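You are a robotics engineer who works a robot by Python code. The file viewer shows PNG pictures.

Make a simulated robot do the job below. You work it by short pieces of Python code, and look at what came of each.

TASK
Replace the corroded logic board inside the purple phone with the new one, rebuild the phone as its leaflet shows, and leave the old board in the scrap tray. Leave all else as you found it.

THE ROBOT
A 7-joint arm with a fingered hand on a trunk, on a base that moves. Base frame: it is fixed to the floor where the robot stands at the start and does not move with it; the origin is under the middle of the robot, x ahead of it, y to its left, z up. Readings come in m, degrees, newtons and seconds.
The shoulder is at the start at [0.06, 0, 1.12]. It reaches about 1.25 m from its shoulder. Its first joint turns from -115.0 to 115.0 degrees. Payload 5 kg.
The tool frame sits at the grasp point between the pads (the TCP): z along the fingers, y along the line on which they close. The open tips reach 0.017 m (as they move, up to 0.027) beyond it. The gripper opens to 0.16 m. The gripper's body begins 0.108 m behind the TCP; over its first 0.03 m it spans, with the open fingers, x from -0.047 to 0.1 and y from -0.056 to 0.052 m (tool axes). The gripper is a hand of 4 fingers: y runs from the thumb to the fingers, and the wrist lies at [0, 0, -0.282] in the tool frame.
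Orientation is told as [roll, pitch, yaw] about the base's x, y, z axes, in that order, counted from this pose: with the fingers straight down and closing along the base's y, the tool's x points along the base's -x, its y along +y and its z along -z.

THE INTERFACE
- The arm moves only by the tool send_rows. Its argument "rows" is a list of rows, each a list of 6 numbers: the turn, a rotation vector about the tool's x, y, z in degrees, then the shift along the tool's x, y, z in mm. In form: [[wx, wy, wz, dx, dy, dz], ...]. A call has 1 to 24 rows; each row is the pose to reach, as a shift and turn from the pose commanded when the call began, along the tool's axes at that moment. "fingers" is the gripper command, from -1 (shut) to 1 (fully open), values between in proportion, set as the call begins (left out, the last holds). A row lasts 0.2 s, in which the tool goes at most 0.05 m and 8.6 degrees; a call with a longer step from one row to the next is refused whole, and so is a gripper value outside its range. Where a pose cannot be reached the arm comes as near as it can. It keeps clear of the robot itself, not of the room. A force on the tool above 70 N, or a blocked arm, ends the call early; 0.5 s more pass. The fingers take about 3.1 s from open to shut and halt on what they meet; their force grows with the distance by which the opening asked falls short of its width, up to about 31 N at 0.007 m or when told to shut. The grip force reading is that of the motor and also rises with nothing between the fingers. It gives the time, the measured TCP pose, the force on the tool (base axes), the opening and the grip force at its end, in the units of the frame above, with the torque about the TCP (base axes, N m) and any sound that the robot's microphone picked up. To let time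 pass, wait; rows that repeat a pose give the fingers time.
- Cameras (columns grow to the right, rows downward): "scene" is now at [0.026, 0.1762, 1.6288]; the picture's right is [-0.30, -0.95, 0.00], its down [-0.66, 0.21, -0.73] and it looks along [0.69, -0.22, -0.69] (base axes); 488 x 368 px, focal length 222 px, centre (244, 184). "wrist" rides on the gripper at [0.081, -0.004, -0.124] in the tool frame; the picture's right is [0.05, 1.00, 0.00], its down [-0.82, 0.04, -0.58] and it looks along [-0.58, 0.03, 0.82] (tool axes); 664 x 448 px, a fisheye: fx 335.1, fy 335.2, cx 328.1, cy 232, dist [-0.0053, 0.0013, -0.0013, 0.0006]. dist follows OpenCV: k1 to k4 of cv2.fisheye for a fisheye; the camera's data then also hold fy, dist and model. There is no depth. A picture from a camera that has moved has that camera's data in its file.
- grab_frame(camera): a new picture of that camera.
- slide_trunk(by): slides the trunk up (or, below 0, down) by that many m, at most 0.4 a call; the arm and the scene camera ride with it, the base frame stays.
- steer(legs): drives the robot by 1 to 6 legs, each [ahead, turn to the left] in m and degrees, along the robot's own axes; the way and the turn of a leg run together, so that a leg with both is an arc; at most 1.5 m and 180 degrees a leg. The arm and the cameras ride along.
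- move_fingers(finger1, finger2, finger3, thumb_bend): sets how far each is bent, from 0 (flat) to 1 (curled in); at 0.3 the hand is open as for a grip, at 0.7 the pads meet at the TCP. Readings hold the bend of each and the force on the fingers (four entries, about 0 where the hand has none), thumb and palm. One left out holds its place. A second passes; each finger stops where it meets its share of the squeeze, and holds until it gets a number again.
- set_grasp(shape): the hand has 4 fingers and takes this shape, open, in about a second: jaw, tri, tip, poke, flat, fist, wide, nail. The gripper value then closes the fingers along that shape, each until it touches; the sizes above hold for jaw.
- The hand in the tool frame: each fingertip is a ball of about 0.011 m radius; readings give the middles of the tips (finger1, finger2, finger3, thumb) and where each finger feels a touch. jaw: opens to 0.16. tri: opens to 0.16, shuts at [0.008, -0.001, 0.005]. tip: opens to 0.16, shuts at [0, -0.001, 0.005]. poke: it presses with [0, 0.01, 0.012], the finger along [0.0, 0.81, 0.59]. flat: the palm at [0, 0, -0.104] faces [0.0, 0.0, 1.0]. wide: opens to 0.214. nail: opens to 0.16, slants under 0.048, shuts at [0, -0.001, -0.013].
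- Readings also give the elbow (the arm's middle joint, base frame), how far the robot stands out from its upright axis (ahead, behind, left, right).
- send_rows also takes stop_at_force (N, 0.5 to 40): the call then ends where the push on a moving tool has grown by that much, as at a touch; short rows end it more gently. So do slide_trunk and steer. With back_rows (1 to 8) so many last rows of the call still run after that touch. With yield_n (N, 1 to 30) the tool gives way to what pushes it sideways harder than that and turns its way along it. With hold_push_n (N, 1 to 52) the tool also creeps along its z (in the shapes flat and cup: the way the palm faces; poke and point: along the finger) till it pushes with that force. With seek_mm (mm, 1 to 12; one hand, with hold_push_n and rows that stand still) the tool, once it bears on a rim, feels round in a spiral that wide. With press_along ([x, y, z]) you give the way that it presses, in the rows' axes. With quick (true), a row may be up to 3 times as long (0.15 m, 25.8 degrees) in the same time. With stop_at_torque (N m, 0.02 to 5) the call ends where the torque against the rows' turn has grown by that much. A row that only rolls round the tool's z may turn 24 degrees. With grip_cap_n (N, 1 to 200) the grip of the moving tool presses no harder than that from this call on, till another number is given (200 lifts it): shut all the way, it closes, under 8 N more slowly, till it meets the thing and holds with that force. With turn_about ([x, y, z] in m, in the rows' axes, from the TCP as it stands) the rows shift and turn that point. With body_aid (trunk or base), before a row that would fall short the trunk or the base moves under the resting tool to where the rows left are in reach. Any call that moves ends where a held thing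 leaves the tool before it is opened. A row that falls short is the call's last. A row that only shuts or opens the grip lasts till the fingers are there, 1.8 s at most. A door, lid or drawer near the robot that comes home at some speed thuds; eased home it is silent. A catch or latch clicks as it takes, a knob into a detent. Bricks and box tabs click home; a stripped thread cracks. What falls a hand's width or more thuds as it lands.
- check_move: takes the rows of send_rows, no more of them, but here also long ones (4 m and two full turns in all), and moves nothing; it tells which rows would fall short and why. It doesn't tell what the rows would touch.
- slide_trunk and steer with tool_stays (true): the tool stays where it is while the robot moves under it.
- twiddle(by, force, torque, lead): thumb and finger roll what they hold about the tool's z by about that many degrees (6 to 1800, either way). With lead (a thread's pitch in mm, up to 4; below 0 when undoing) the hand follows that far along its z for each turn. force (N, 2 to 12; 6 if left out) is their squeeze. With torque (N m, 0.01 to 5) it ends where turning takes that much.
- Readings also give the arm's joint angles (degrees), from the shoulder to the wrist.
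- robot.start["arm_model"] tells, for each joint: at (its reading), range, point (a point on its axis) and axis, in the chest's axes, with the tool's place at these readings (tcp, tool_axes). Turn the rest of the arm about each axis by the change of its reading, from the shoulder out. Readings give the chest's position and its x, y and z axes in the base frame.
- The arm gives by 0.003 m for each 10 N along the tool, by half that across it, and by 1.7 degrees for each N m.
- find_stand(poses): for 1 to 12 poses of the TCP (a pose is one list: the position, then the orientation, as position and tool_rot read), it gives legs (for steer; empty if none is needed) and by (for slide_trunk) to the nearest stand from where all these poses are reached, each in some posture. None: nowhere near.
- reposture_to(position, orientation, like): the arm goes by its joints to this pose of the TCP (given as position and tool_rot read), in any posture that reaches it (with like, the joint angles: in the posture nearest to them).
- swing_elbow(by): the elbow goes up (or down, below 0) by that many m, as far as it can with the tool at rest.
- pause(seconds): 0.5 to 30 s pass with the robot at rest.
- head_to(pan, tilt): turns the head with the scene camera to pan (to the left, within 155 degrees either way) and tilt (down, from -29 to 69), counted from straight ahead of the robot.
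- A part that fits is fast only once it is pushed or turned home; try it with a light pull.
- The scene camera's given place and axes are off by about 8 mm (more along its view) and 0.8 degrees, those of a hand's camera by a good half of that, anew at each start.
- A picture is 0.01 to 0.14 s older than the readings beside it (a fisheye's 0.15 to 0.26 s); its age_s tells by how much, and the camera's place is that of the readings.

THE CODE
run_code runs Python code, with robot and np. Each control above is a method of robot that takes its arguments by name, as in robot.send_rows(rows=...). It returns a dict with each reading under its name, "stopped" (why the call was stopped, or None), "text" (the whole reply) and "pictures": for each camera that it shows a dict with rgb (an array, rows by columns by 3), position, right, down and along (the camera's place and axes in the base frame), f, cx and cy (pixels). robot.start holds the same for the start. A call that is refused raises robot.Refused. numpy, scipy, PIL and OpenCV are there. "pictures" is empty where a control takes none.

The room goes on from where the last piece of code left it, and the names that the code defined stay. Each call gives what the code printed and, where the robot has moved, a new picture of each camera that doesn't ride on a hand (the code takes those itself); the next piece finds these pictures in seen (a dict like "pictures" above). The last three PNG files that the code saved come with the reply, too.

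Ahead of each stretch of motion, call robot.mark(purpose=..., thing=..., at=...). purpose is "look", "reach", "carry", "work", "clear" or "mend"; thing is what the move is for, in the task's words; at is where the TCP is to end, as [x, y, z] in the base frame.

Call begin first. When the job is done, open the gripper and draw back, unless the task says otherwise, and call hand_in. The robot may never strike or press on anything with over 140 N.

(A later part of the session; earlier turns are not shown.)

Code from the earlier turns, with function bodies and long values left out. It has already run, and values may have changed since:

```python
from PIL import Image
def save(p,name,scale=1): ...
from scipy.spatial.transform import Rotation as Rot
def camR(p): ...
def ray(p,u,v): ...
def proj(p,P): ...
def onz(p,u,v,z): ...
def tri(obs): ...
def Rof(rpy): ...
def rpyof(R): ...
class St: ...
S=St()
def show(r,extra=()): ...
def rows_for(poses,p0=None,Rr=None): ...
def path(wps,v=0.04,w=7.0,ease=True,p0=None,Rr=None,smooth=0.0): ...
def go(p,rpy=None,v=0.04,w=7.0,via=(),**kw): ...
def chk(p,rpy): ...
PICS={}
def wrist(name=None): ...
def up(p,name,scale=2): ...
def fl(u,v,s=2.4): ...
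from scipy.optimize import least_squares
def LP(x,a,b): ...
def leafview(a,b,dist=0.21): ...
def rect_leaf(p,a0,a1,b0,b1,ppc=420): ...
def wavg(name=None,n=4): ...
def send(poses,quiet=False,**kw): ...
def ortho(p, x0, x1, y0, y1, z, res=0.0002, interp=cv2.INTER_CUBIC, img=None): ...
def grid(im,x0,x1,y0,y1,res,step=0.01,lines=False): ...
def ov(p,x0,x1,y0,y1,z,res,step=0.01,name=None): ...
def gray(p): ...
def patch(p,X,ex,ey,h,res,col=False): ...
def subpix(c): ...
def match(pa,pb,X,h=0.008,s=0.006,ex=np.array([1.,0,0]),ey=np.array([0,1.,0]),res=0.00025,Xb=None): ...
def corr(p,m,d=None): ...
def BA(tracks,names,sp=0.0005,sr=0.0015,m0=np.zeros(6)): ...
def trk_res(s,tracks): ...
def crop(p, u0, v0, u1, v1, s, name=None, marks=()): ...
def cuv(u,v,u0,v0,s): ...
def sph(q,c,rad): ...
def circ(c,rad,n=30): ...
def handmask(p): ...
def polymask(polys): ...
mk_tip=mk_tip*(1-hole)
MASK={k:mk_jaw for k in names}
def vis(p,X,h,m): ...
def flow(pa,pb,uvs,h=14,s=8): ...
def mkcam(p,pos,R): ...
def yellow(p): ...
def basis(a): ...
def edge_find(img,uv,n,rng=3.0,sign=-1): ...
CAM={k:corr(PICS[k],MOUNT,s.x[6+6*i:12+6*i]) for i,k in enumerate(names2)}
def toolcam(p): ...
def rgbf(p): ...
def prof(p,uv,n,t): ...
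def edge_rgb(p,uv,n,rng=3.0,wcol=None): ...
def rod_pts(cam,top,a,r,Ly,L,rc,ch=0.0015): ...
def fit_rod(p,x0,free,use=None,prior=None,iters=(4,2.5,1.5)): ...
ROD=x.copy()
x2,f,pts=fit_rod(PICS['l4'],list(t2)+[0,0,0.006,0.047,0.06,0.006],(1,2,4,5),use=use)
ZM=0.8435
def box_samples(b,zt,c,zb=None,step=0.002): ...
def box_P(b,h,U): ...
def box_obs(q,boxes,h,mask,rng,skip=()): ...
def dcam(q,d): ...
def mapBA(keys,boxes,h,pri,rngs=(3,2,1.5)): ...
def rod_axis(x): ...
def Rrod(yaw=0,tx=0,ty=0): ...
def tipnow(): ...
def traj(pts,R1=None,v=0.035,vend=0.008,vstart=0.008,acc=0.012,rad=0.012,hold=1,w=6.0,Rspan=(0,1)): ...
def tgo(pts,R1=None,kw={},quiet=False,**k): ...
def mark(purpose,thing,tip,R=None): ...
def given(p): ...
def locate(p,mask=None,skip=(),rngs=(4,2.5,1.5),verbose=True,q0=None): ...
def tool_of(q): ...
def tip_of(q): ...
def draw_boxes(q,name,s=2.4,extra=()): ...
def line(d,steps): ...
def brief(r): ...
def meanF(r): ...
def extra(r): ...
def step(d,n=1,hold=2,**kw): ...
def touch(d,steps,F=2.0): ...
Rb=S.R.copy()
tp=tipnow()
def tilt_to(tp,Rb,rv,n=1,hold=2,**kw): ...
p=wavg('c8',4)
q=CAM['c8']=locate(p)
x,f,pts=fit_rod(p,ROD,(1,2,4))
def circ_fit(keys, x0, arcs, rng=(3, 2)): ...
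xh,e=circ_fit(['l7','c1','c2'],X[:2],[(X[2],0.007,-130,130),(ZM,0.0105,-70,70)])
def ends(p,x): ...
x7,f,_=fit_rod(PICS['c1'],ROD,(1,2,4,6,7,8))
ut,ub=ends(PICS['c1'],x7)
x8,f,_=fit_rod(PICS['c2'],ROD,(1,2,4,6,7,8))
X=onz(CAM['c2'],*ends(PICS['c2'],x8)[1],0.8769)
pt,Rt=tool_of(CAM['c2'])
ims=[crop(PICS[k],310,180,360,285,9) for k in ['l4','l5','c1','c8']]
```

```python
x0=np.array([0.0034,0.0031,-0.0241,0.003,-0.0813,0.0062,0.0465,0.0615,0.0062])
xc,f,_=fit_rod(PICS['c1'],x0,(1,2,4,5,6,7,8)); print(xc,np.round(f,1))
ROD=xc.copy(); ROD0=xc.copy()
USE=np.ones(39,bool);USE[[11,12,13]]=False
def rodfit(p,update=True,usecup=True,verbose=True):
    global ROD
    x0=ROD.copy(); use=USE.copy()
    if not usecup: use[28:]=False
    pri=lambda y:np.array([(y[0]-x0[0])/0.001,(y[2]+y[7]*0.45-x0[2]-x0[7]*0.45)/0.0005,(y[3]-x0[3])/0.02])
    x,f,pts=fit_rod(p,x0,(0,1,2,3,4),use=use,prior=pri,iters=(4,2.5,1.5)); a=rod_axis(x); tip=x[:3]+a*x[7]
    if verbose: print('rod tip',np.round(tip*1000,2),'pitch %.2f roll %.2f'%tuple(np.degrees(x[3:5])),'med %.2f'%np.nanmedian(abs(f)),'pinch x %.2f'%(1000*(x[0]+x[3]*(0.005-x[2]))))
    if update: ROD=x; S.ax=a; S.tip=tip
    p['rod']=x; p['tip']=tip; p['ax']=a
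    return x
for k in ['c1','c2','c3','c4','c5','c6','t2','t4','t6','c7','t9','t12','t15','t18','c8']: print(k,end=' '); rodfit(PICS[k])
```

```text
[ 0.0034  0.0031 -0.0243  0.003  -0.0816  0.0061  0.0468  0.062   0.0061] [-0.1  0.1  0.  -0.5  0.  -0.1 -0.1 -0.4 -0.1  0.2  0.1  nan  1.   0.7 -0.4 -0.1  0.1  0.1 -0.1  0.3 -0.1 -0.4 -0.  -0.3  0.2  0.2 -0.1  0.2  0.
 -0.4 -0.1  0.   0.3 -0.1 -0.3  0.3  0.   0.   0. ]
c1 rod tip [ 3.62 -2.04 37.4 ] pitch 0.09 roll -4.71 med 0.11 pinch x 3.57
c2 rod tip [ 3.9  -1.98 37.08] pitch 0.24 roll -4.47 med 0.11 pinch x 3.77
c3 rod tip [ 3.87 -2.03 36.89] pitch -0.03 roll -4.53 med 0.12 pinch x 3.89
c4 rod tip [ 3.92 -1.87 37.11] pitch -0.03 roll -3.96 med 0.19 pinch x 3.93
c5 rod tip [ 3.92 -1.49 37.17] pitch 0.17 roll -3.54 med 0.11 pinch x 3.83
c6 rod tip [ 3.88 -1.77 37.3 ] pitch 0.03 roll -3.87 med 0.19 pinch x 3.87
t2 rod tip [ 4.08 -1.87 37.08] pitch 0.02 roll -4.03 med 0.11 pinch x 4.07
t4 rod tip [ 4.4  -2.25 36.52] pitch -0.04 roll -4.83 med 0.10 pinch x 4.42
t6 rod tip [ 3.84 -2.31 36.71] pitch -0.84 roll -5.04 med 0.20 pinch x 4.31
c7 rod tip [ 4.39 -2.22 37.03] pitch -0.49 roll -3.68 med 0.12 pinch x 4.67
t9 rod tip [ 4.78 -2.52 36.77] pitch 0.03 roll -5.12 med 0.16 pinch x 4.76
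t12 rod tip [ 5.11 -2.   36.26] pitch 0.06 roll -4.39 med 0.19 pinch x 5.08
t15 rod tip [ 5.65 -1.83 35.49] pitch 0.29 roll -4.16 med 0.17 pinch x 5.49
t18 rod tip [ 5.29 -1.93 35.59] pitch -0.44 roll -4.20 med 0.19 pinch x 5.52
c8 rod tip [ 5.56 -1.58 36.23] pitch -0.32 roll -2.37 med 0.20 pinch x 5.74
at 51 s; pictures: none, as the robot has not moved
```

```python
S.off=np.zeros(3)   # map position minus commanded position, as last seen
def tip_of(q):
    p_,R=tool_of(q); return p_+R@S.tip,R@S.ax
def look(name,n=5,skip=None,usecup=True,fit=True):
    p=wavg(name,n); MASK[name]=mk_tip
    if fit: rodfit(p,usecup=usecup)
    q=CAM[name]=locate(p,skip=S.skip if skip is None else skip); t,a=tip_of(q); S.off=t-tipnow(); q['tipw']=t; q['axw']=a; q['tip']=S.tip.copy(); q['ax']=S.ax.copy(); q['cmd']=(S.p.copy(),S.R.copy())
    print(name,'tip',np.round(t*1000,2),'lean',np.round(np.degrees(a[:2]),2),'off',np.round(S.off*1000,2),[l for l in S.last['text'].split('\n') if l.startswith('touch')]); return q
S.skip={17,18,3,22}
ROD[3]=0.0; S.ax=rod_axis(ROD)
R1=Rrod(); print(rpyof(R1))
T=np.array([0.693,-0.140,0.890]); mark('reach','the lens strip',T,R1)
t0=tipnow(); r=tgo([t0+[0,0,0.04],T+[0,0,0.012],T],R1,v=0.04,rad=0.02,Rspan=(0.05,0.8))
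q=look('d1'); up(q,'w.png',2.4)
ov(q,0.62,0.712,-0.175,0.0,0.8755,0.00011,name='a.png');
```

```text
[2.368 0.    0.   ]
{'stopped': None, 'position': [0.6986, -0.1391, 0.9248], 'tool_rot': [2.4, 0.0, -0.1], 'force': [0.4, 0.3, 0.0], 'width': 0.0073, 'finger_force': 13.8}
  > touch: [-, [0.002, 0.004, 0.0046], -, [0.0021, -0.0084, 0.0047]]
  > joints allow a turn about the tool's z of: [320.0, -120.0]
rod tip [ 5.5  -1.38 36.49] pitch -0.60 roll -2.21 med 0.10 pinch x 5.83
loc n 207 med 0.18 d [ 0.29 -3.25  0.24] [ 0.04 -0.27  0.33]
d1 tip [ 690.97 -140.26  890.24] lean [0.81 0.4 ] off [-2.09 -0.48  0.5 ] ['touch: [-, [0.002, 0.004, 0.0046], -, [0.0021, -0.0084, 0.0047]]']
at 54 s; pictures: scene, w.png, a.png
```

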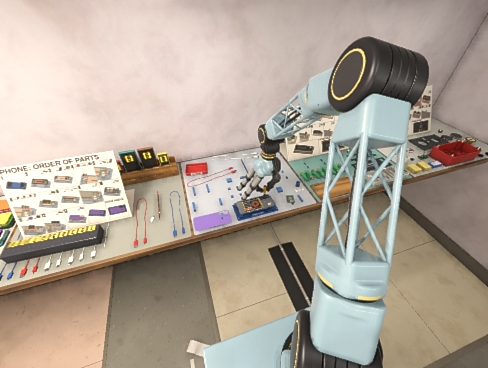

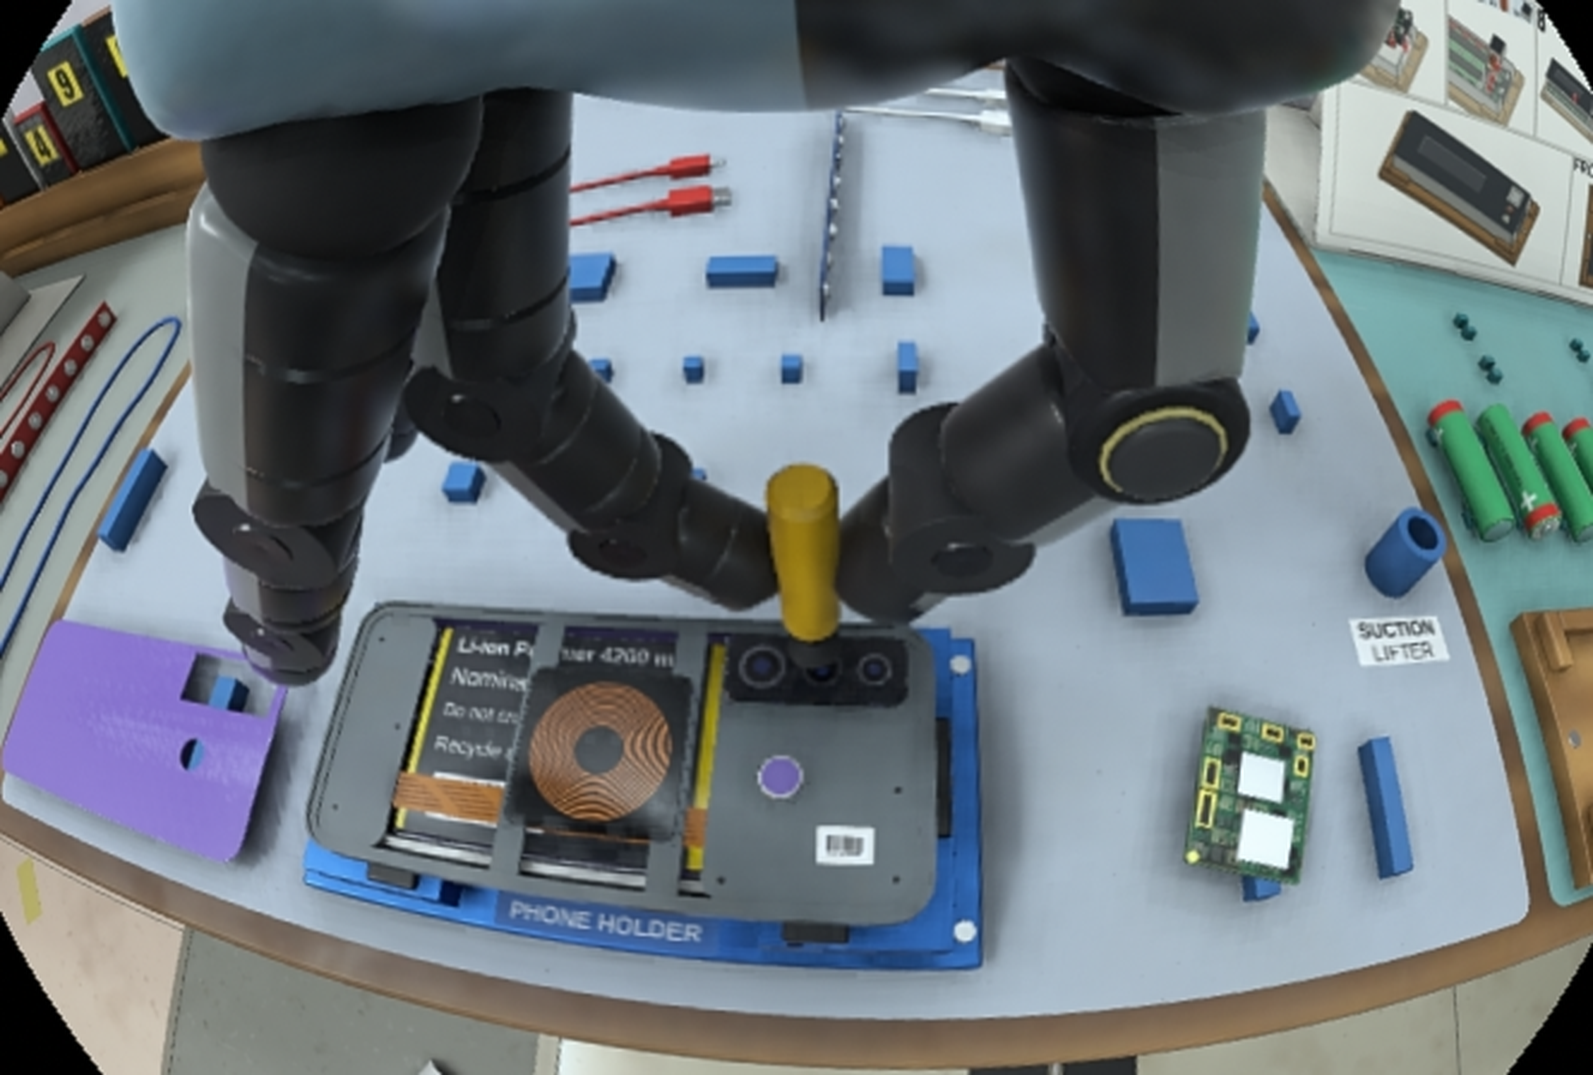

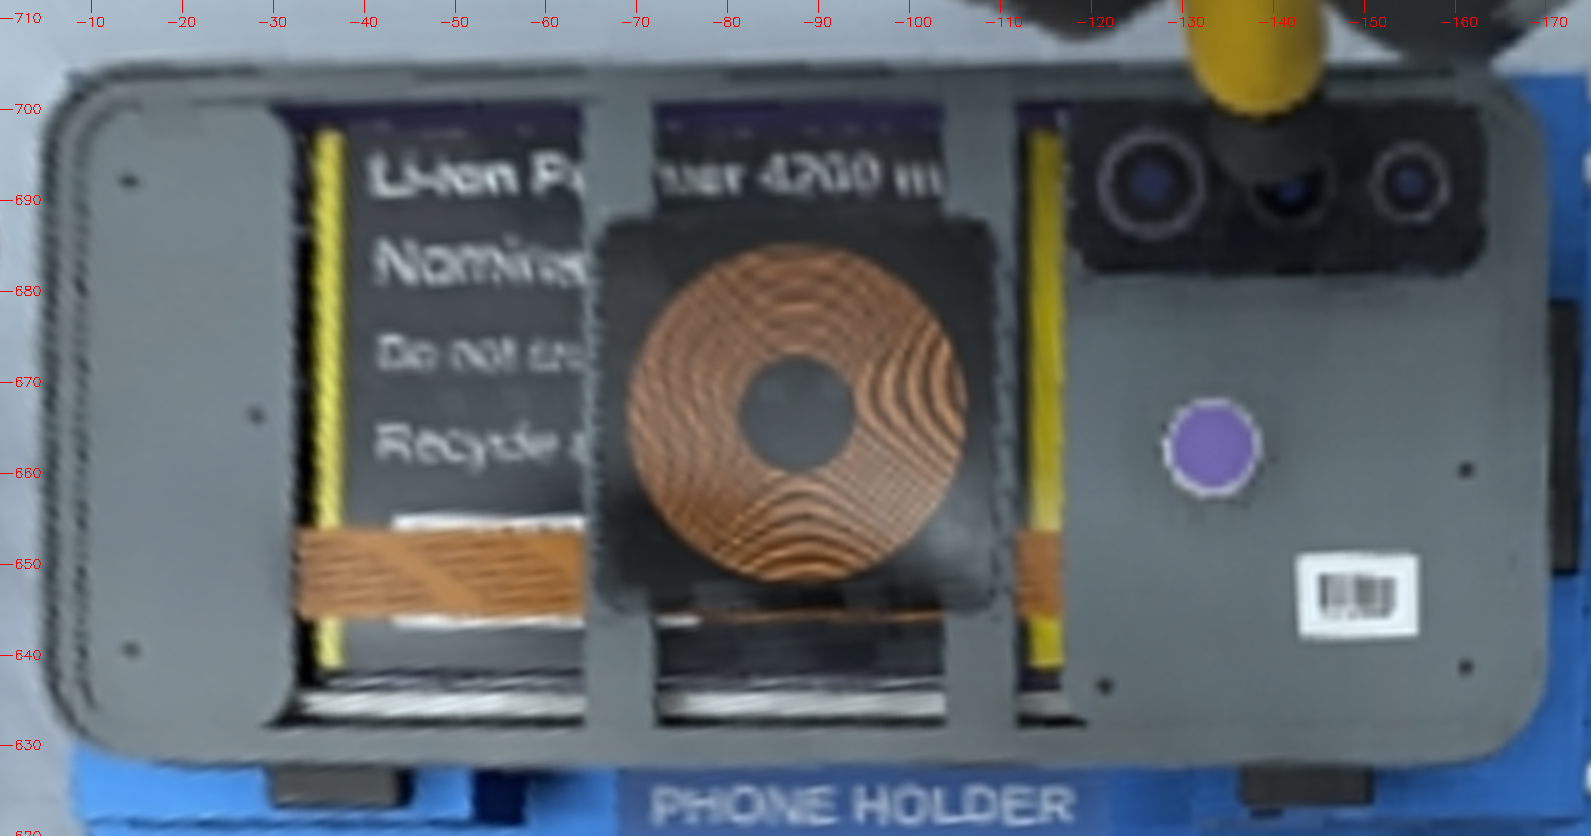

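```python
for l in S.log[-16:]:
    r=l[2]; print(r['clock'],r['width'],r['finger_force'],r['finger forces'],r['fingertips'][1],r['fingertips'][3],r['bend'],[t for t in r['text'].split('\n') if t.startswith('touch')])
```

```text
36.4 0.008 31.3 [0.0, 28.3, 0.0, 0.0, 28.5, 0.1] [0.0003, 0.012, 0.0061] [0.0, -0.0175, 0.003] [0.19, 0.7, 0.19, 0.67] ['touch: [-, [0.0003, 0.0053, 0.0048], -, [0.0009, -0.0079, 0.0037]]']
39.0 0.008 30.8 [0.1, 28.5, 0.0, 0.0, 28.9, 0.0] [0.0003, 0.012, 0.0061] [0.0, -0.0175, 0.003] [0.19, 0.7, 0.19, 0.67] ['touch: [-, [0.0011, 0.0048, 0.0044], -, [0.0013, -0.0086, 0.0041]]']
39.6 0.008 30.8 [0.0, 29.4, 0.0, 0.0, 29.3, 0.0] [0.0003, 0.012, 0.0061] [0.0, -0.0175, 0.003] [0.19, 0.7, 0.19, 0.67] ['touch: [-, [0.0009, 0.0038, 0.0047], -, [0.0007, -0.0082, 0.0036]]']
40.7 0.0079 30.6 [0.1, 28.5, 0.0, 0.1, 28.7, 0.1] [0.0003, 0.012, 0.0061] [0.0001, -0.0165, 0.0042] [0.19, 0.7, 0.19, 0.67] ['touch: [-, [0.0011, 0.0051, 0.0059], -, [0.0012, -0.0082, 0.0047]]']
41.4 0.0079 31.2 [0.0, 28.5, 0.0, 0.0, 28.8, 0.1] [0.0003, 0.012, 0.0061] [0.0001, -0.0165, 0.0042] [0.19, 0.7, 0.19, 0.67] ['touch: [-, [0.0007, 0.0043, 0.0041], -, [0.0014, -0.0082, 0.004]]']
42.3 0.0079 31.0 [0.0, 28.5, 0.0, 0.0, 28.6, 0.1] [0.0003, 0.012, 0.0061] [0.0001, -0.0165, 0.0042] [0.19, 0.7, 0.19, 0.67] ['touch: [-, [0.0012, 0.005, 0.0047], -, [0.0008, -0.0079, 0.0037]]']
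43.1 0.0079 30.9 [0.0, 28.9, 0.0, 0.0, 29.1, 0.1] [0.0003, 0.012, 0.0061] [0.0002, -0.0163, 0.0033] [0.19, 0.7, 0.19, 0.67] ['touch: [-, [0.0009, 0.0048, 0.0049], -, [0.0017, -0.0088, 0.0042]]']
43.9 0.0079 31.2 [0.0, 29.1, 0.1, 0.1, 29.0, 0.0] [0.0003, 0.012, 0.0061] [0.0002, -0.0163, 0.0033] [0.19, 0.7, 0.19, 0.67] ['touch: [-, [0.001, 0.0053, 0.0046], -, [0.0024, -0.0076, 0.0041]]']
45.1 0.0079 13.9 [0.0, 13.3, 0.0, 0.0, 13.3, 0.0] [0.0003, 0.012, 0.0061] [-0.0001, -0.0181, 0.0042] [0.19, 0.7, 0.19, 0.67] ['touch: [-, [0.0024, 0.005, 0.0053], -, [0.0012, -0.0084, 0.005]]']
46.3 0.0079 30.9 [0.0, 22.1, 0.0, 0.0, 21.9, 0.0] [0.0006, 0.0118, 0.0048] [0.0, -0.0172, 0.0038] [0.18, 0.7, 0.18, 0.67] ['touch: [-, [0.0015, 0.0052, 0.0057], -, [0.0024, -0.0083, 0.0038]]']
47.4 0.0081 30.6 [0.0, 28.3, 0.0, 0.0, 28.0, 0.0] [0.0006, 0.0118, 0.0048] [0.0, -0.0172, 0.0038] [0.18, 0.7, 0.18, 0.67] ['touch: [-, [0.0014, 0.0052, 0.0054], -, [0.0025, -0.0074, 0.0042]]']
48.4 0.0083 31.1 [0.1, 29.7, 0.0, 0.0, 29.0, 0.1] [0.0006, 0.0118, 0.0048] [0.0002, -0.017, 0.003] [0.18, 0.7, 0.18, 0.67] ['touch: [-, [0.0022, 0.005, 0.0055], -, [0.0023, -0.0085, 0.0046]]']
49.3 0.0084 31.6 [0.0, 30.2, 0.0, 0.1, 28.8, 0.1] [0.0006, 0.0118, 0.0048] [0.0002, -0.017, 0.003] [0.18, 0.7, 0.18, 0.67] ['touch: [-, [0.0024, 0.005, 0.0045], -, [0.0023, -0.008, 0.0047]]']
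50.2 0.0083 30.8 [0.0, 30.3, 0.1, 0.0, 30.0, 0.1] [0.0006, 0.0118, 0.0048] [0.0002, -0.017, 0.003] [0.18, 0.7, 0.18, 0.67] ['touch: [-, [0.0015, 0.0047, 0.0053], -, [0.0018, -0.0075, 0.0038]]']
51.3 0.0081 14.2 [0.1, 14.4, 0.0, 0.0, 14.2, 0.0] [0.0006, 0.0118, 0.0048] [0.0001, -0.0176, 0.0044] [0.17, 0.7, 0.17, 0.67] ['touch: [-, [0.002, 0.0038, 0.0052], -, [0.0021, -0.0078, 0.0047]]']
54.2 0.0073 13.8 [0.0, 13.1, 0.0, 0.0, 13.0, 0.0] [0.0002, 0.0117, 0.0059] [0.0001, -0.0176, 0.0044] [0.16, 0.7, 0.16, 0.67] ['touch: [-, [0.002, 0.004, 0.0046], -, [0.0021, -0.0084, 0.0047]]']
at 54 s; pictures: none, as the robot has not moved
```

```python
def descend(xy,zexp,F=3.0,over=0.005,fine=0.0012,near=0.002):
    """bring the tip (map coords) to xy on the way down and go on till it touches"""
    t0=tipnow(); tgt=np.array([xy[0],xy[1],zexp])-S.off; h=t0[2]-(tgt[2]+near); ps_=[]; 
    n=max(1,int(np.ceil(h/0.004)))
    for i in range(1,n+1):
        f=i/n; g=min(1,f*1.6); ps_.append(np.array([t0[0]+(tgt[0]-t0[0])*g,t0[1]+(tgt[1]-t0[1])*g,t0[2]-h*f]))
    z=tgt[2]+near
    while z>tgt[2]-over: z-=fine; ps_.append(np.array([tgt[0],tgt[1],z]))
    r=send([(t-S.R@S.tip,S.R) for t in ps_],stop_at_force=F,quiet=True)
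    if r['stopped']: S.p[:2]=(tgt-S.R@S.tip)[:2]
    print('descend:',r['stopped'] and r['stopped'][:18],'of',len(ps_),'tip',np.round(tipnow()*1000,1),'F',r['force'],r['finger_force'],extra(r)[:-1] if r['stopped'] else extra(r)); return r
def step(d,n=1,hold=2,**kw):
    ps_=line(d,[1]*n); r=send(ps_+[ps_[-1]]*hold,quiet=True,**kw)
    print('tip',np.round(tipnow()*1000,1),'F',np.round(meanF(r),2),'Tq',r['ft_torque'],'grip',r['finger_force'],extra(r)); return r
mark('work','the lens strip',[0.690,-0.1407,0.884])
r=descend((0.690,-0.1407),0.8783)
q=look('lens_c',usecup=False); a=crop(q,270,210,420,330,5)
r=step([0,0,0.008],5,2)
q=look('lens_o',usecup=False); b=crop(q,270,210,420,330,5)
Image.fromarray(np.hstack([a,b])).save('a.png')
```

```text
descend: stopped in row 8:  of 9 tip [ 692.1 -140.2  875.7] F [0.1, 0.6, 0.6] 19.0 []
rod tip [ 5.66 -1.34 36.73] pitch 0.11 roll -2.45 med 0.17 pinch x 5.60
loc n 192 med 0.18 d [-1.26 -1.21  0.95] [ 0.05 -0.18  0.25]
lens_c tip [ 691.4  -141.38  878.22] lean [-0.03  0.07] off [-0.53 -1.2   2.78] ['touch: [-, [0.0028, 0.0048, 0.0045], -, [0.0024, -0.0082, 0.0037]]']
tip [ 691.9 -140.2  883.4] F [-0.17 -0.12 -0.22] Tq [0.0, 0.01, 0.0] grip 14.5 ['heard: pop']
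rod tip [ 5.43 -1.48 37.16] pitch -0.08 roll -2.90 med 0.12 pinch x 5.47
loc n 205 med 0.193 d [ 0.11 -2.77  1.22] [ 0.14 -0.17  0.3 ]
lens_o tip [ 691.38 -141.4   885.84] lean [ 0.22 -0.29] off [-0.78 -1.1   2.83] ['touch: [-, [0.0019, 0.0052, 0.0051], -, [0.0017, -0.008, 0.0055]]']
at 58 s; pictures: scene, a.png
```

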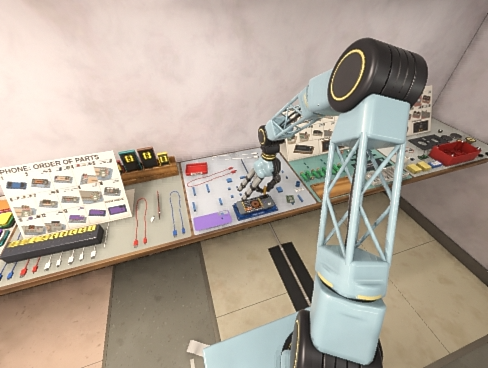

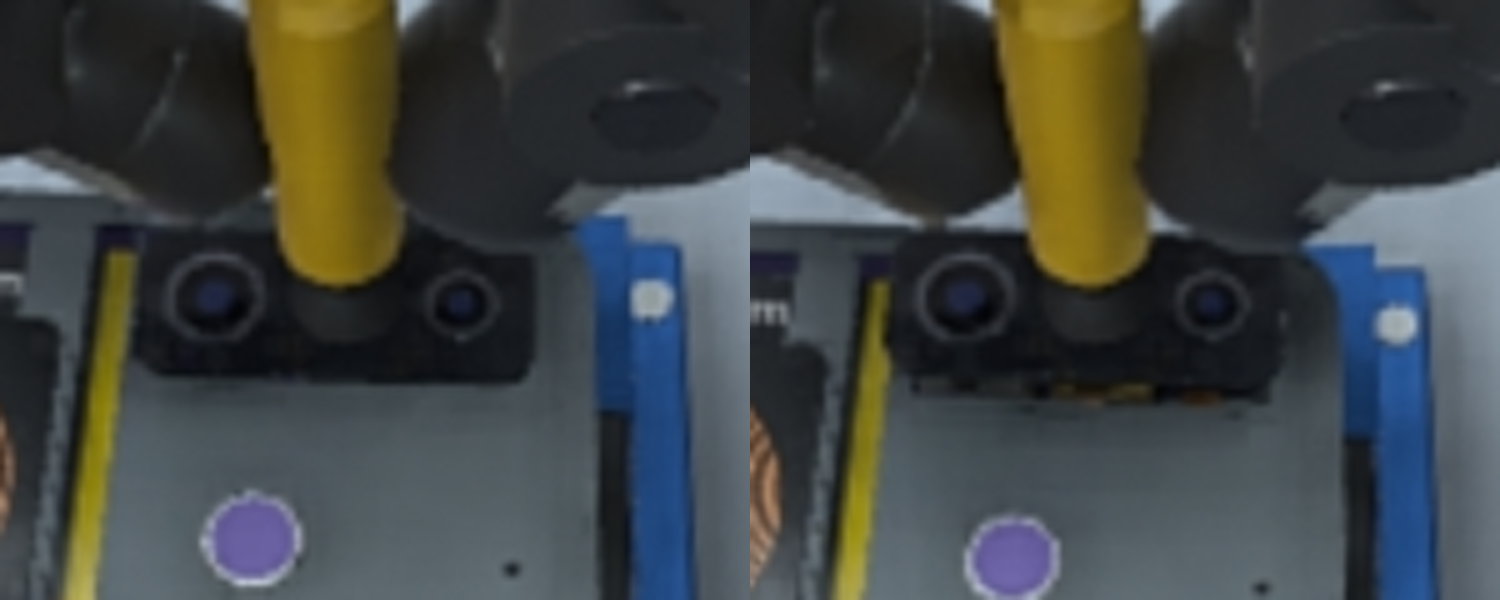

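```python
PARK={}
def peel(ang=14,axis=(1,0,0),F=2.5,n=4):
    tp=tipnow(); Rb=S.R.copy(); ps_=[]
    for f in np.arange(1,n+1)/n:
        a=np.radians(ang*f); R=Rot.from_rotvec(np.array(axis)*a).as_matrix()@Rb; ps_.append((tp+[0,0,0.004*abs(np.sin(a))]-R@S.tip,R))
    r=send(ps_+[ps_[-1]],quiet=True,hold_push_n=F)
    print('peel: tip',np.round(tipnow()*1000,1),'F',r['force'],'Tq',r['ft_torque'],'grip',r['finger_force'],extra(r)); return r
T=np.array([0.798,-0.140,0.856]); mark('carry','the lens strip',[0.798,-0.14,0.847])
t0=tipnow(); r=tgo([t0+[0,0,0.012],T-S.off+[-0.01,0,0.04],T-S.off],v=0.03,rad=0.02,quiet=True)
q=look('lens_h',usecup=False); a=crop(q,270,210,420,330,5)
r=descend((0.798,-0.140),0.847,F=2.0)
q=look('lens_p',usecup=False); b=crop(q,270,210,420,330,5)
mark('clear','the lens strip',[0.798,-0.14,0.857])
r=peel()
r=step([0,0,0.009],3,1)
q=look('lens_r',usecup=False); c=crop(q,270,210,420,330,5)
Image.fromarray(np.vstack([np.hstack([a,b]),np.hstack([c,c*0])])).save('a.png')
```

```text
rod tip [ 5.72 -2.02 36.89] pitch 0.01 roll -4.16 med 0.10 pinch x 5.71
loc n 226 med 0.156 d [-0.15 -1.31  0.95] [-0.14  0.    0.21]
lens_h tip [ 796.95 -141.04  856.01] lean [-0.07 -1.72] off [-1.54 -1.59  2.59] ['touch: [-, [0.002, 0.005, 0.0059], -, [0.002, -0.0078, 0.0058]]']
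descend: stopped in row 7:  of 8 tip [ 799.5 -138.4  844.9] F [1.0, 0.0, 0.2] 17.0 []
rod tip [ 5.88 -1.73 36.84] pitch 0.24 roll -3.64 med 0.12 pinch x 5.74
loc n 232 med 0.141 d [-0.69 -0.6   1.5 ] [-0.15 -0.07  0.1 ]
lens_p tip [ 798.31 -139.51  846.33] lean [-0.15 -1.22] off [-1.07 -1.39  1.41] ['touch: [-, [0.002, 0.0044, 0.0049], -, [0.0023, -0.008, 0.0037]]']
peel: tip [ 799.  -137.3  846.4] F [0.0, -0.3, 3.5] Tq [-0.07, -0.01, 0.02] grip 30.5 []
tip [ 799.  -137.3  855.4] F [ 0.2  -0.4  -0.38] Tq [-0.01, -0.01, 0.03] grip 13.6 []
rod tip [ 6.41 -2.5  36.64] pitch 0.35 roll -5.27 med 0.13 pinch x 6.21
loc n 241 med 0.197 d [-0.47 -0.57  0.35] [ 0.03 -0.28  0.1 ]
lens_r tip [ 797.57 -139.4   852.99] lean [-0.31 11.11] off [-0.92 -1.33 -2.35] ['touch: [-, [0.0017, 0.0046, 0.0051], -, [0.0021, -0.0071, 0.0045]]']
at 64 s; pictures: scene, a.png
```

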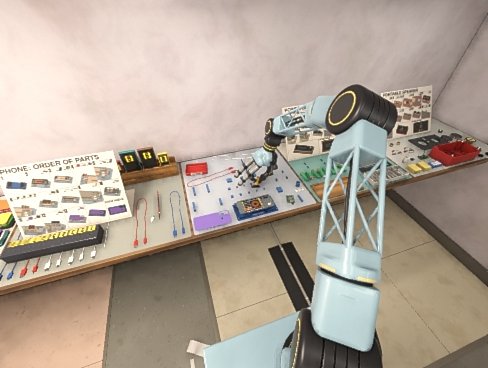

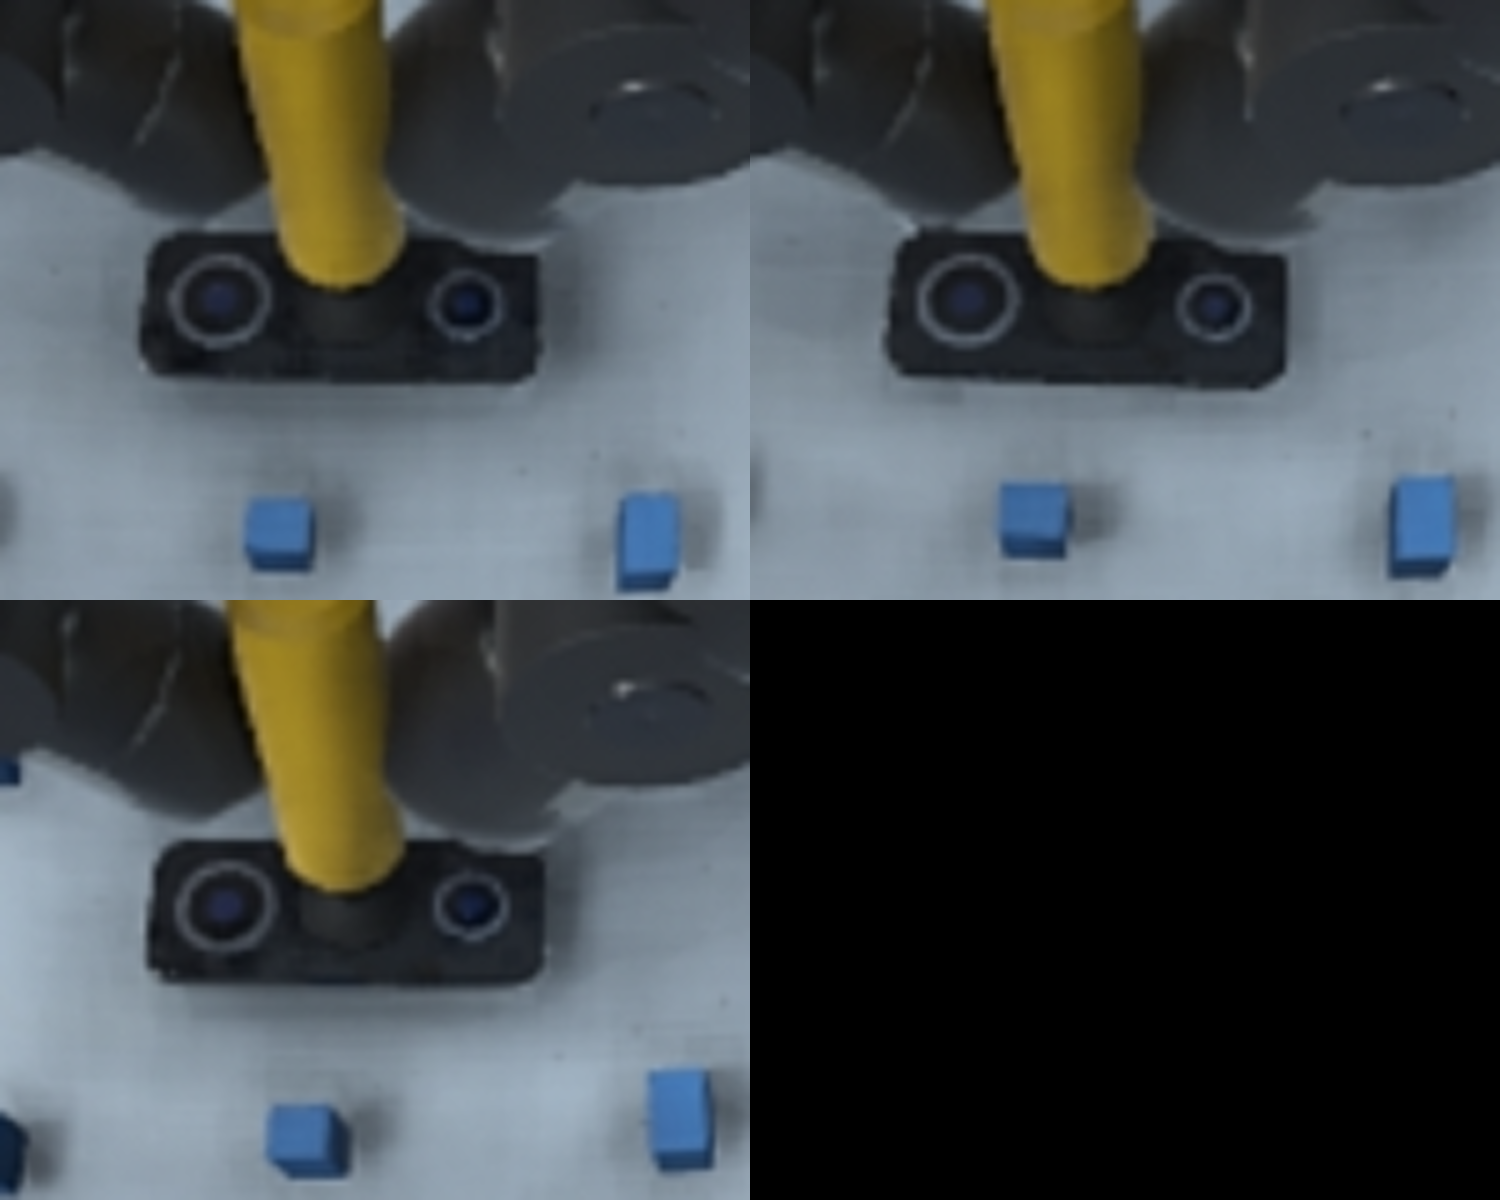

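```python
robot.mark(purpose='mend',thing='the lens strip',at=list(map(float,S.p)))
r=step([0,0,-0.0065],3,0)
r=peel(7,n=3)
q=look('lens_r1',usecup=False); b=crop(q,270,210,420,330,5)
r=step([0,0,0.009],3,1)
q=look('lens_r',usecup=False); c=crop(q,270,210,420,330,5)
Image.fromarray(np.hstack([b,c])).save('a.png')
```

```text
tip [ 798.5 -138.1  848.8] F [0.   0.2  1.22] Tq [0.0, 0.02, 0.02] grip 20.6 []
peel: tip [ 799.1 -138.5  847.9] F [-0.1, -0.6, 0.6] Tq [-0.02, 0.0, 0.02] grip 14.1 []
rod tip [ 6.92 -2.88 35.64] pitch 0.21 roll -6.65 med 0.10 pinch x 6.81
loc n 244 med 0.193 d [-1.69 -0.08  0.77] [-0.11 -0.39  0.1 ]
lens_r1 tip [ 796.69 -139.58  848.44] lean [-0.09 16.34] off [-1.89 -0.37 -0.2 ] ['touch: [-, [0.002, 0.0048, 0.0045], -, [0.0028, -0.007, 0.0041]]']
tip [ 798.6 -139.2  857.6] F [-0.3   0.6  -0.68] Tq [-0.04, 0.0, 0.02] grip 14.6 []
rod tip [ 6.75 -2.51 36.13] pitch -0.18 roll -5.35 med 0.17 pinch x 6.85
loc n 235 med 0.193 d [-1.97 -0.43 -0.59] [-0.06 -0.22  0.12]
lens_r tip [ 796.89 -139.33  856.01] lean [ 0.29 17.61] off [-1.86 -0.66 -1.32] ['touch: [-, [0.0029, 0.0049, 0.0054], -, [0.002, -0.0068, 0.0047]]']
at 67 s; pictures: scene, a.png
```

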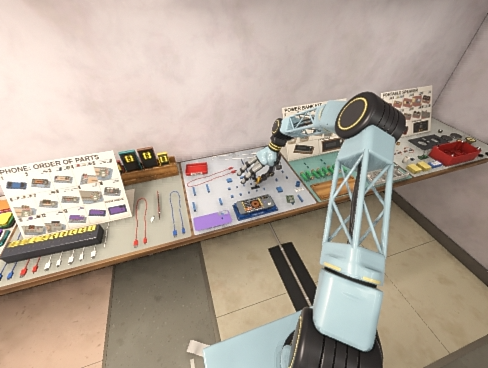

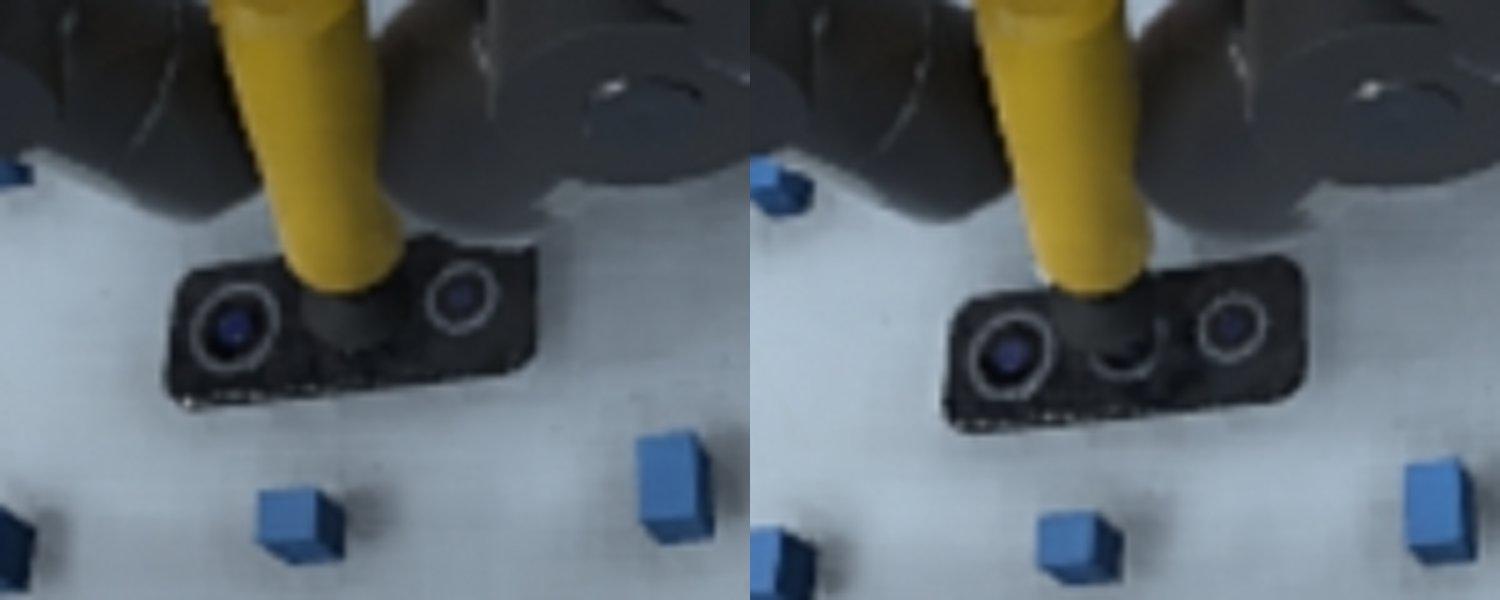

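```python
PARK['lens']=np.array([0.7975,-0.1395,0.8463])
R1=Rrod(); T=np.array([0.6668,-0.0877,0.8835]); mark('reach','the charging coil',T,R1)
t0=tipnow(); S.off=np.array([-0.0012,-0.001,0.001]); r=tgo([t0+[0,0,0.042],T-S.off+[0,0,0.012],T-S.off],R1,v=0.035,rad=0.02,Rspan=(0.05,0.8),quiet=True)
q=look('coil_h',usecup=False)
for nm,o in [('coil',[('d1',599,748)])]: pass
Y,sc=match(CAM['d1'],q,np.array([0.6668,-0.0877,0.8755]),0.012,0.003); print(Y,sc)
Y,sc=match(CAM['d1'],q,np.array([0.6465,-0.149,0.8755]),0.009,0.003); print(Y,sc)
r=descend((0.6668,-0.0877),0.8755)
q=look('coil_c0',usecup=False); crop(q,230,170,450,340,6,'a.png');
```

```text
rod tip [ 7.05 -2.56 36.06] pitch -0.12 roll -5.42 med 0.11 pinch x 7.11
loc n 265 med 0.177 d [ 0.38 -2.97 -0.39] [-0.07 -0.06  0.23]
coil_h tip [667.25 -88.48 882.6 ] lean [-0.05 -0.26] off [-0.46 -1.72  0.03] ['touch: [-, [0.0023, 0.0053, 0.0051], -, [0.0027, -0.007, 0.0054]]']
[ 0.6648 -0.0893  0.8755] 0.45524496
[ 0.6465 -0.1484  0.8755] 0.97343737
descend: stopped in row 6:  of 8 tip [667.3 -86.  875.1] F [0.8, 0.9, 0.9] 19.2 []
rod tip [ 6.82 -2.65 36.01] pitch -0.36 roll -5.33 med 0.17 pinch x 7.02
loc n 277 med 0.146 d [ 0.65 -2.78  0.63] [ 0.02 -0.13  0.24]
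coil_c0 tip [666.69 -87.8  876.53] lean [ 0.13 -0.12] off [-0.8  -1.72  1.41] ['touch: [-, [0.0022, 0.0053, 0.0051], -, [0.0025, -0.0073, 0.0036]]']
at 71 s; pictures: scene, a.png
```

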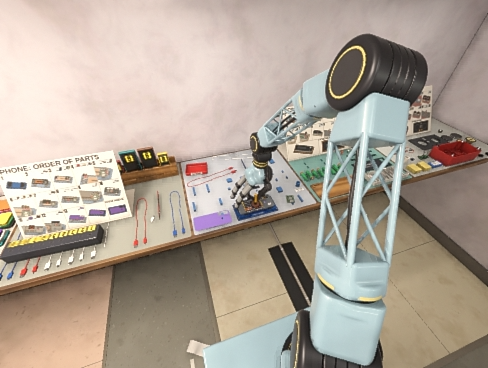

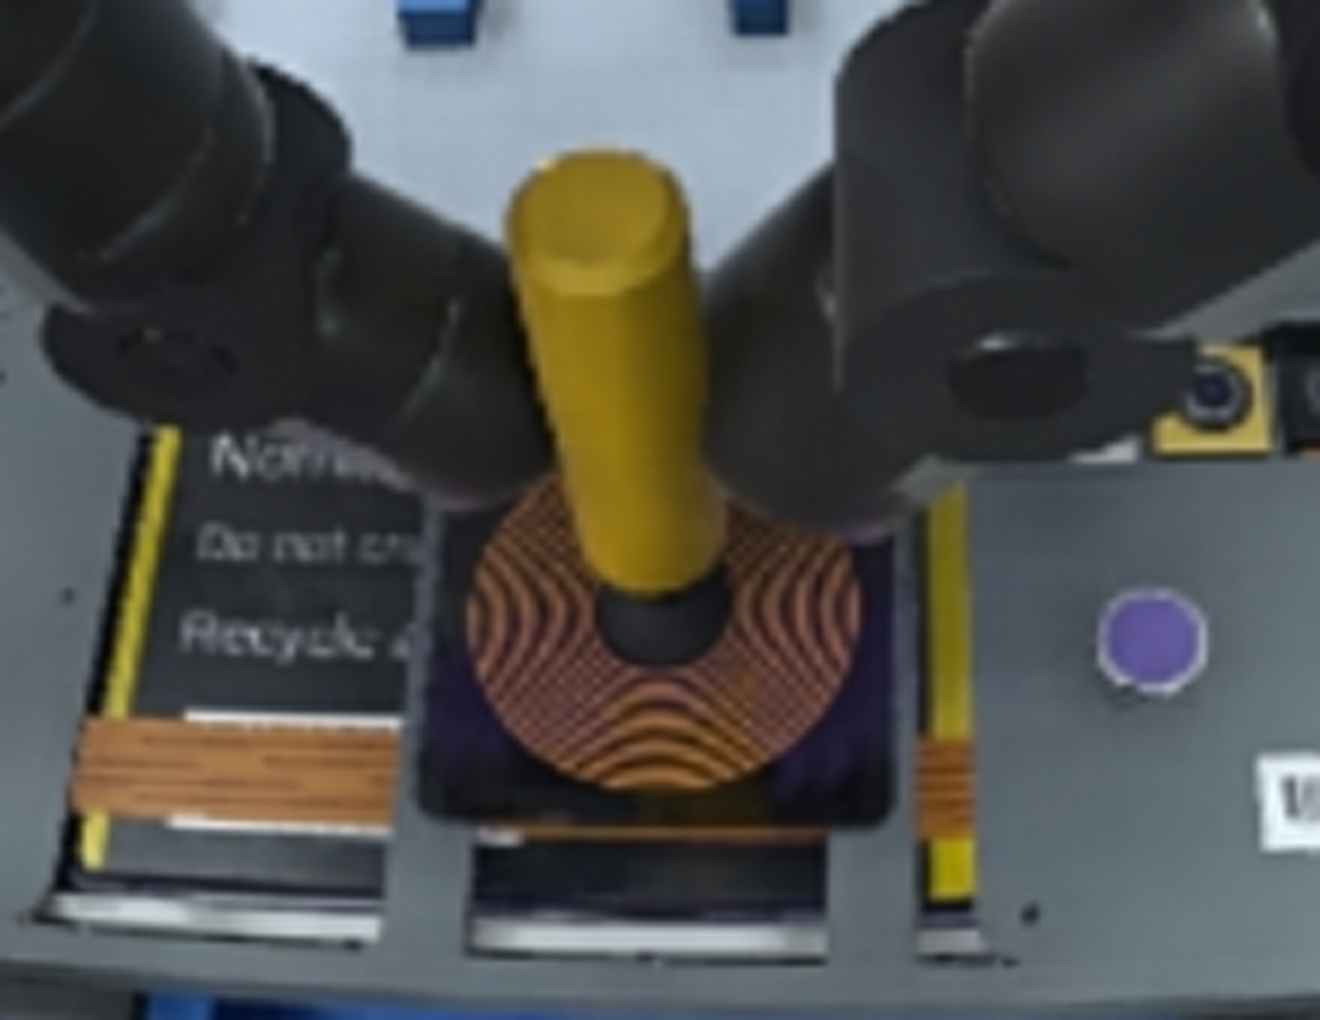

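```python
P0=S.p.copy(); P=S.p+np.array([-0.0044,0,0.0003])
robot.mark(purpose='mend',thing='the suction lifter',at=list(map(float,P)))
r=send([(P0,S.R),(P0,S.R),(P,S.R),(P,S.R),(P,S.R)],fingers=-0.76,quiet=True); brief(r)
ROD[0]-=0.0044; ROD[2]+=0.0003
q=look('g1',usecup=False); crop(q,270,170,410,300,7,'a.png');
```

```text
stopped None pos [0.6707, -0.0874, 0.9107] F [-1.2, 0.1, -0.7] Tq [0.02, 0.0, 0.02] w 0.0198 ['mean force: [-0.31, 0.01, -0.03]']
rod tip [ 2.51 -1.86 36.04] pitch -0.03 roll -5.10 med 0.11 pinch x 2.53
loc n 272 med 0.155 d [-1.2  -0.51  0.21] [-0.07 -0.15  0.23]
g1 tip [666.52 -87.56 876.15] lean [-0.17  0.07] off [-0.88 -2.27  0.7 ] []
at 73 s; pictures: scene, a.png
```

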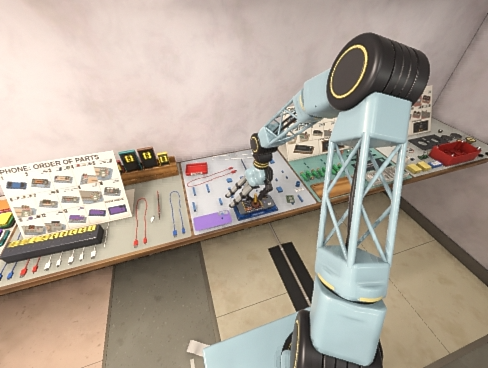

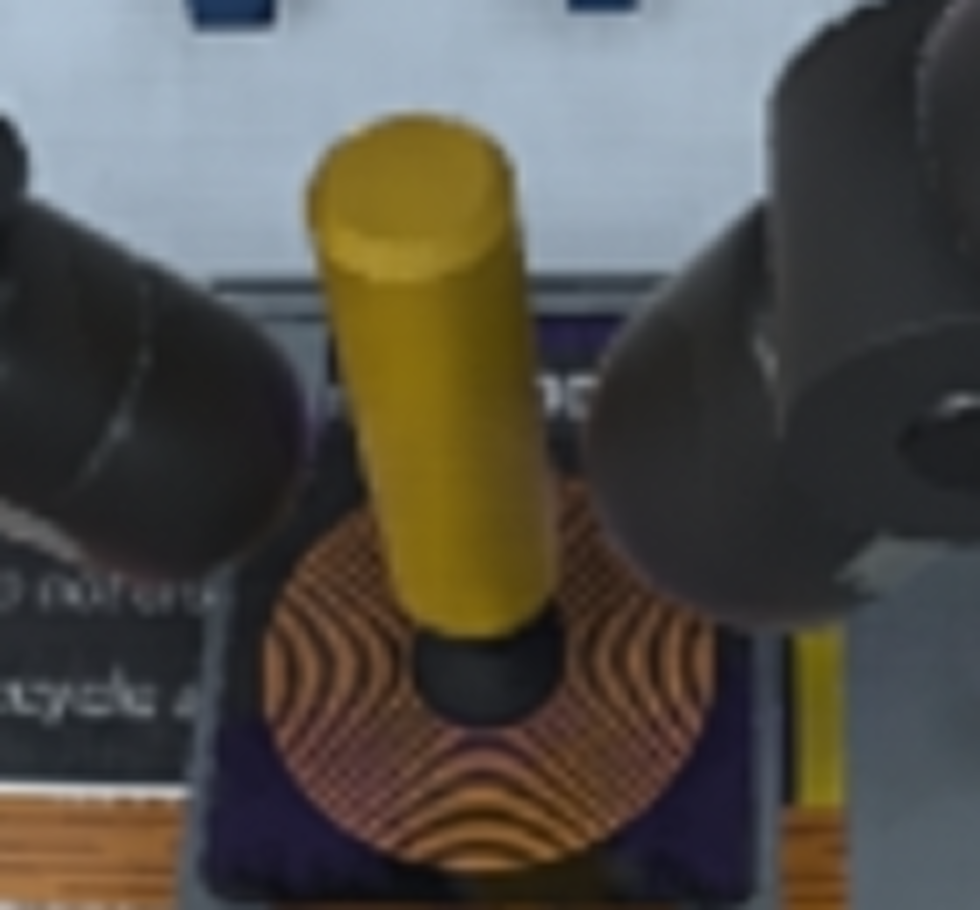

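```python
r=send([(P,S.R)]*4,fingers=-1,quiet=True); brief(r); print(r['finger forces'],r['fingertips'])
q=look('coil_c',usecup=False); a=crop(q,250,190,430,340,4)
mark('work','the charging coil',[0.6668,-0.0877,0.884])
r=step([0,0,0.008],5,2)
q=look('coil_o',usecup=False); b=crop(q,250,190,430,340,4)
Image.fromarray(np.hstack([a,b])).save('a.png')
```

```text
stopped None pos [0.6707, -0.0874, 0.9107] F [0.4, -0.3, 0.6] Tq [-0.03, 0.0, 0.0] w 0.0109 ['mean force: [-0.11, 0.04, -0.03]', 'touch: [-, [0.0007, 0.0061, 0.0051], -, [-0.0006, -0.007, 0.0037]]', 'heard: pop']
[0.0, 27.9, 0.0, 0.0, 27.9, 0.0] [[0.0307, 0.1036, 0.0008], [-0.0001, 0.0128, 0.0051], [-0.0303, 0.1044, 0.0005], [0.0001, -0.0158, 0.0021]]
rod tip [ 2.24 -1.71 34.93] pitch 0.05 roll -4.76 med 0.21 pinch x 2.21
loc n 274 med 0.155 d [-1.15 -0.65  0.18] [-0.06 -0.16  0.25]
coil_c tip [666.86 -87.6  877.16] lean [-0.25  0.42] off [-0.82 -2.36  0.59] ['touch: [-, [0.0007, 0.0061, 0.0051], -, [-0.0006, -0.007, 0.0037]]']
tip [667.7 -85.2 884.6] F [-0.2  -0.18 -0.73] Tq [0.01, -0.02, -0.03] grip 30.9 []
rod tip [ 2.3  -1.74 34.75] pitch -0.06 roll -4.78 med 0.15 pinch x 2.33
loc n 262 med 0.196 d [-0.6  -2.84 -0.6 ] [ 0.06 -0.31  0.28]
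coil_o tip [666.97 -87.67 885.08] lean [-0.14  0.42] off [-0.64 -2.38  0.34] ['touch: [-, [-0.0005, 0.0058, 0.0049], -, [0.0001, -0.0075, 0.0044]]']
at 77 s; pictures: scene, a.png
```

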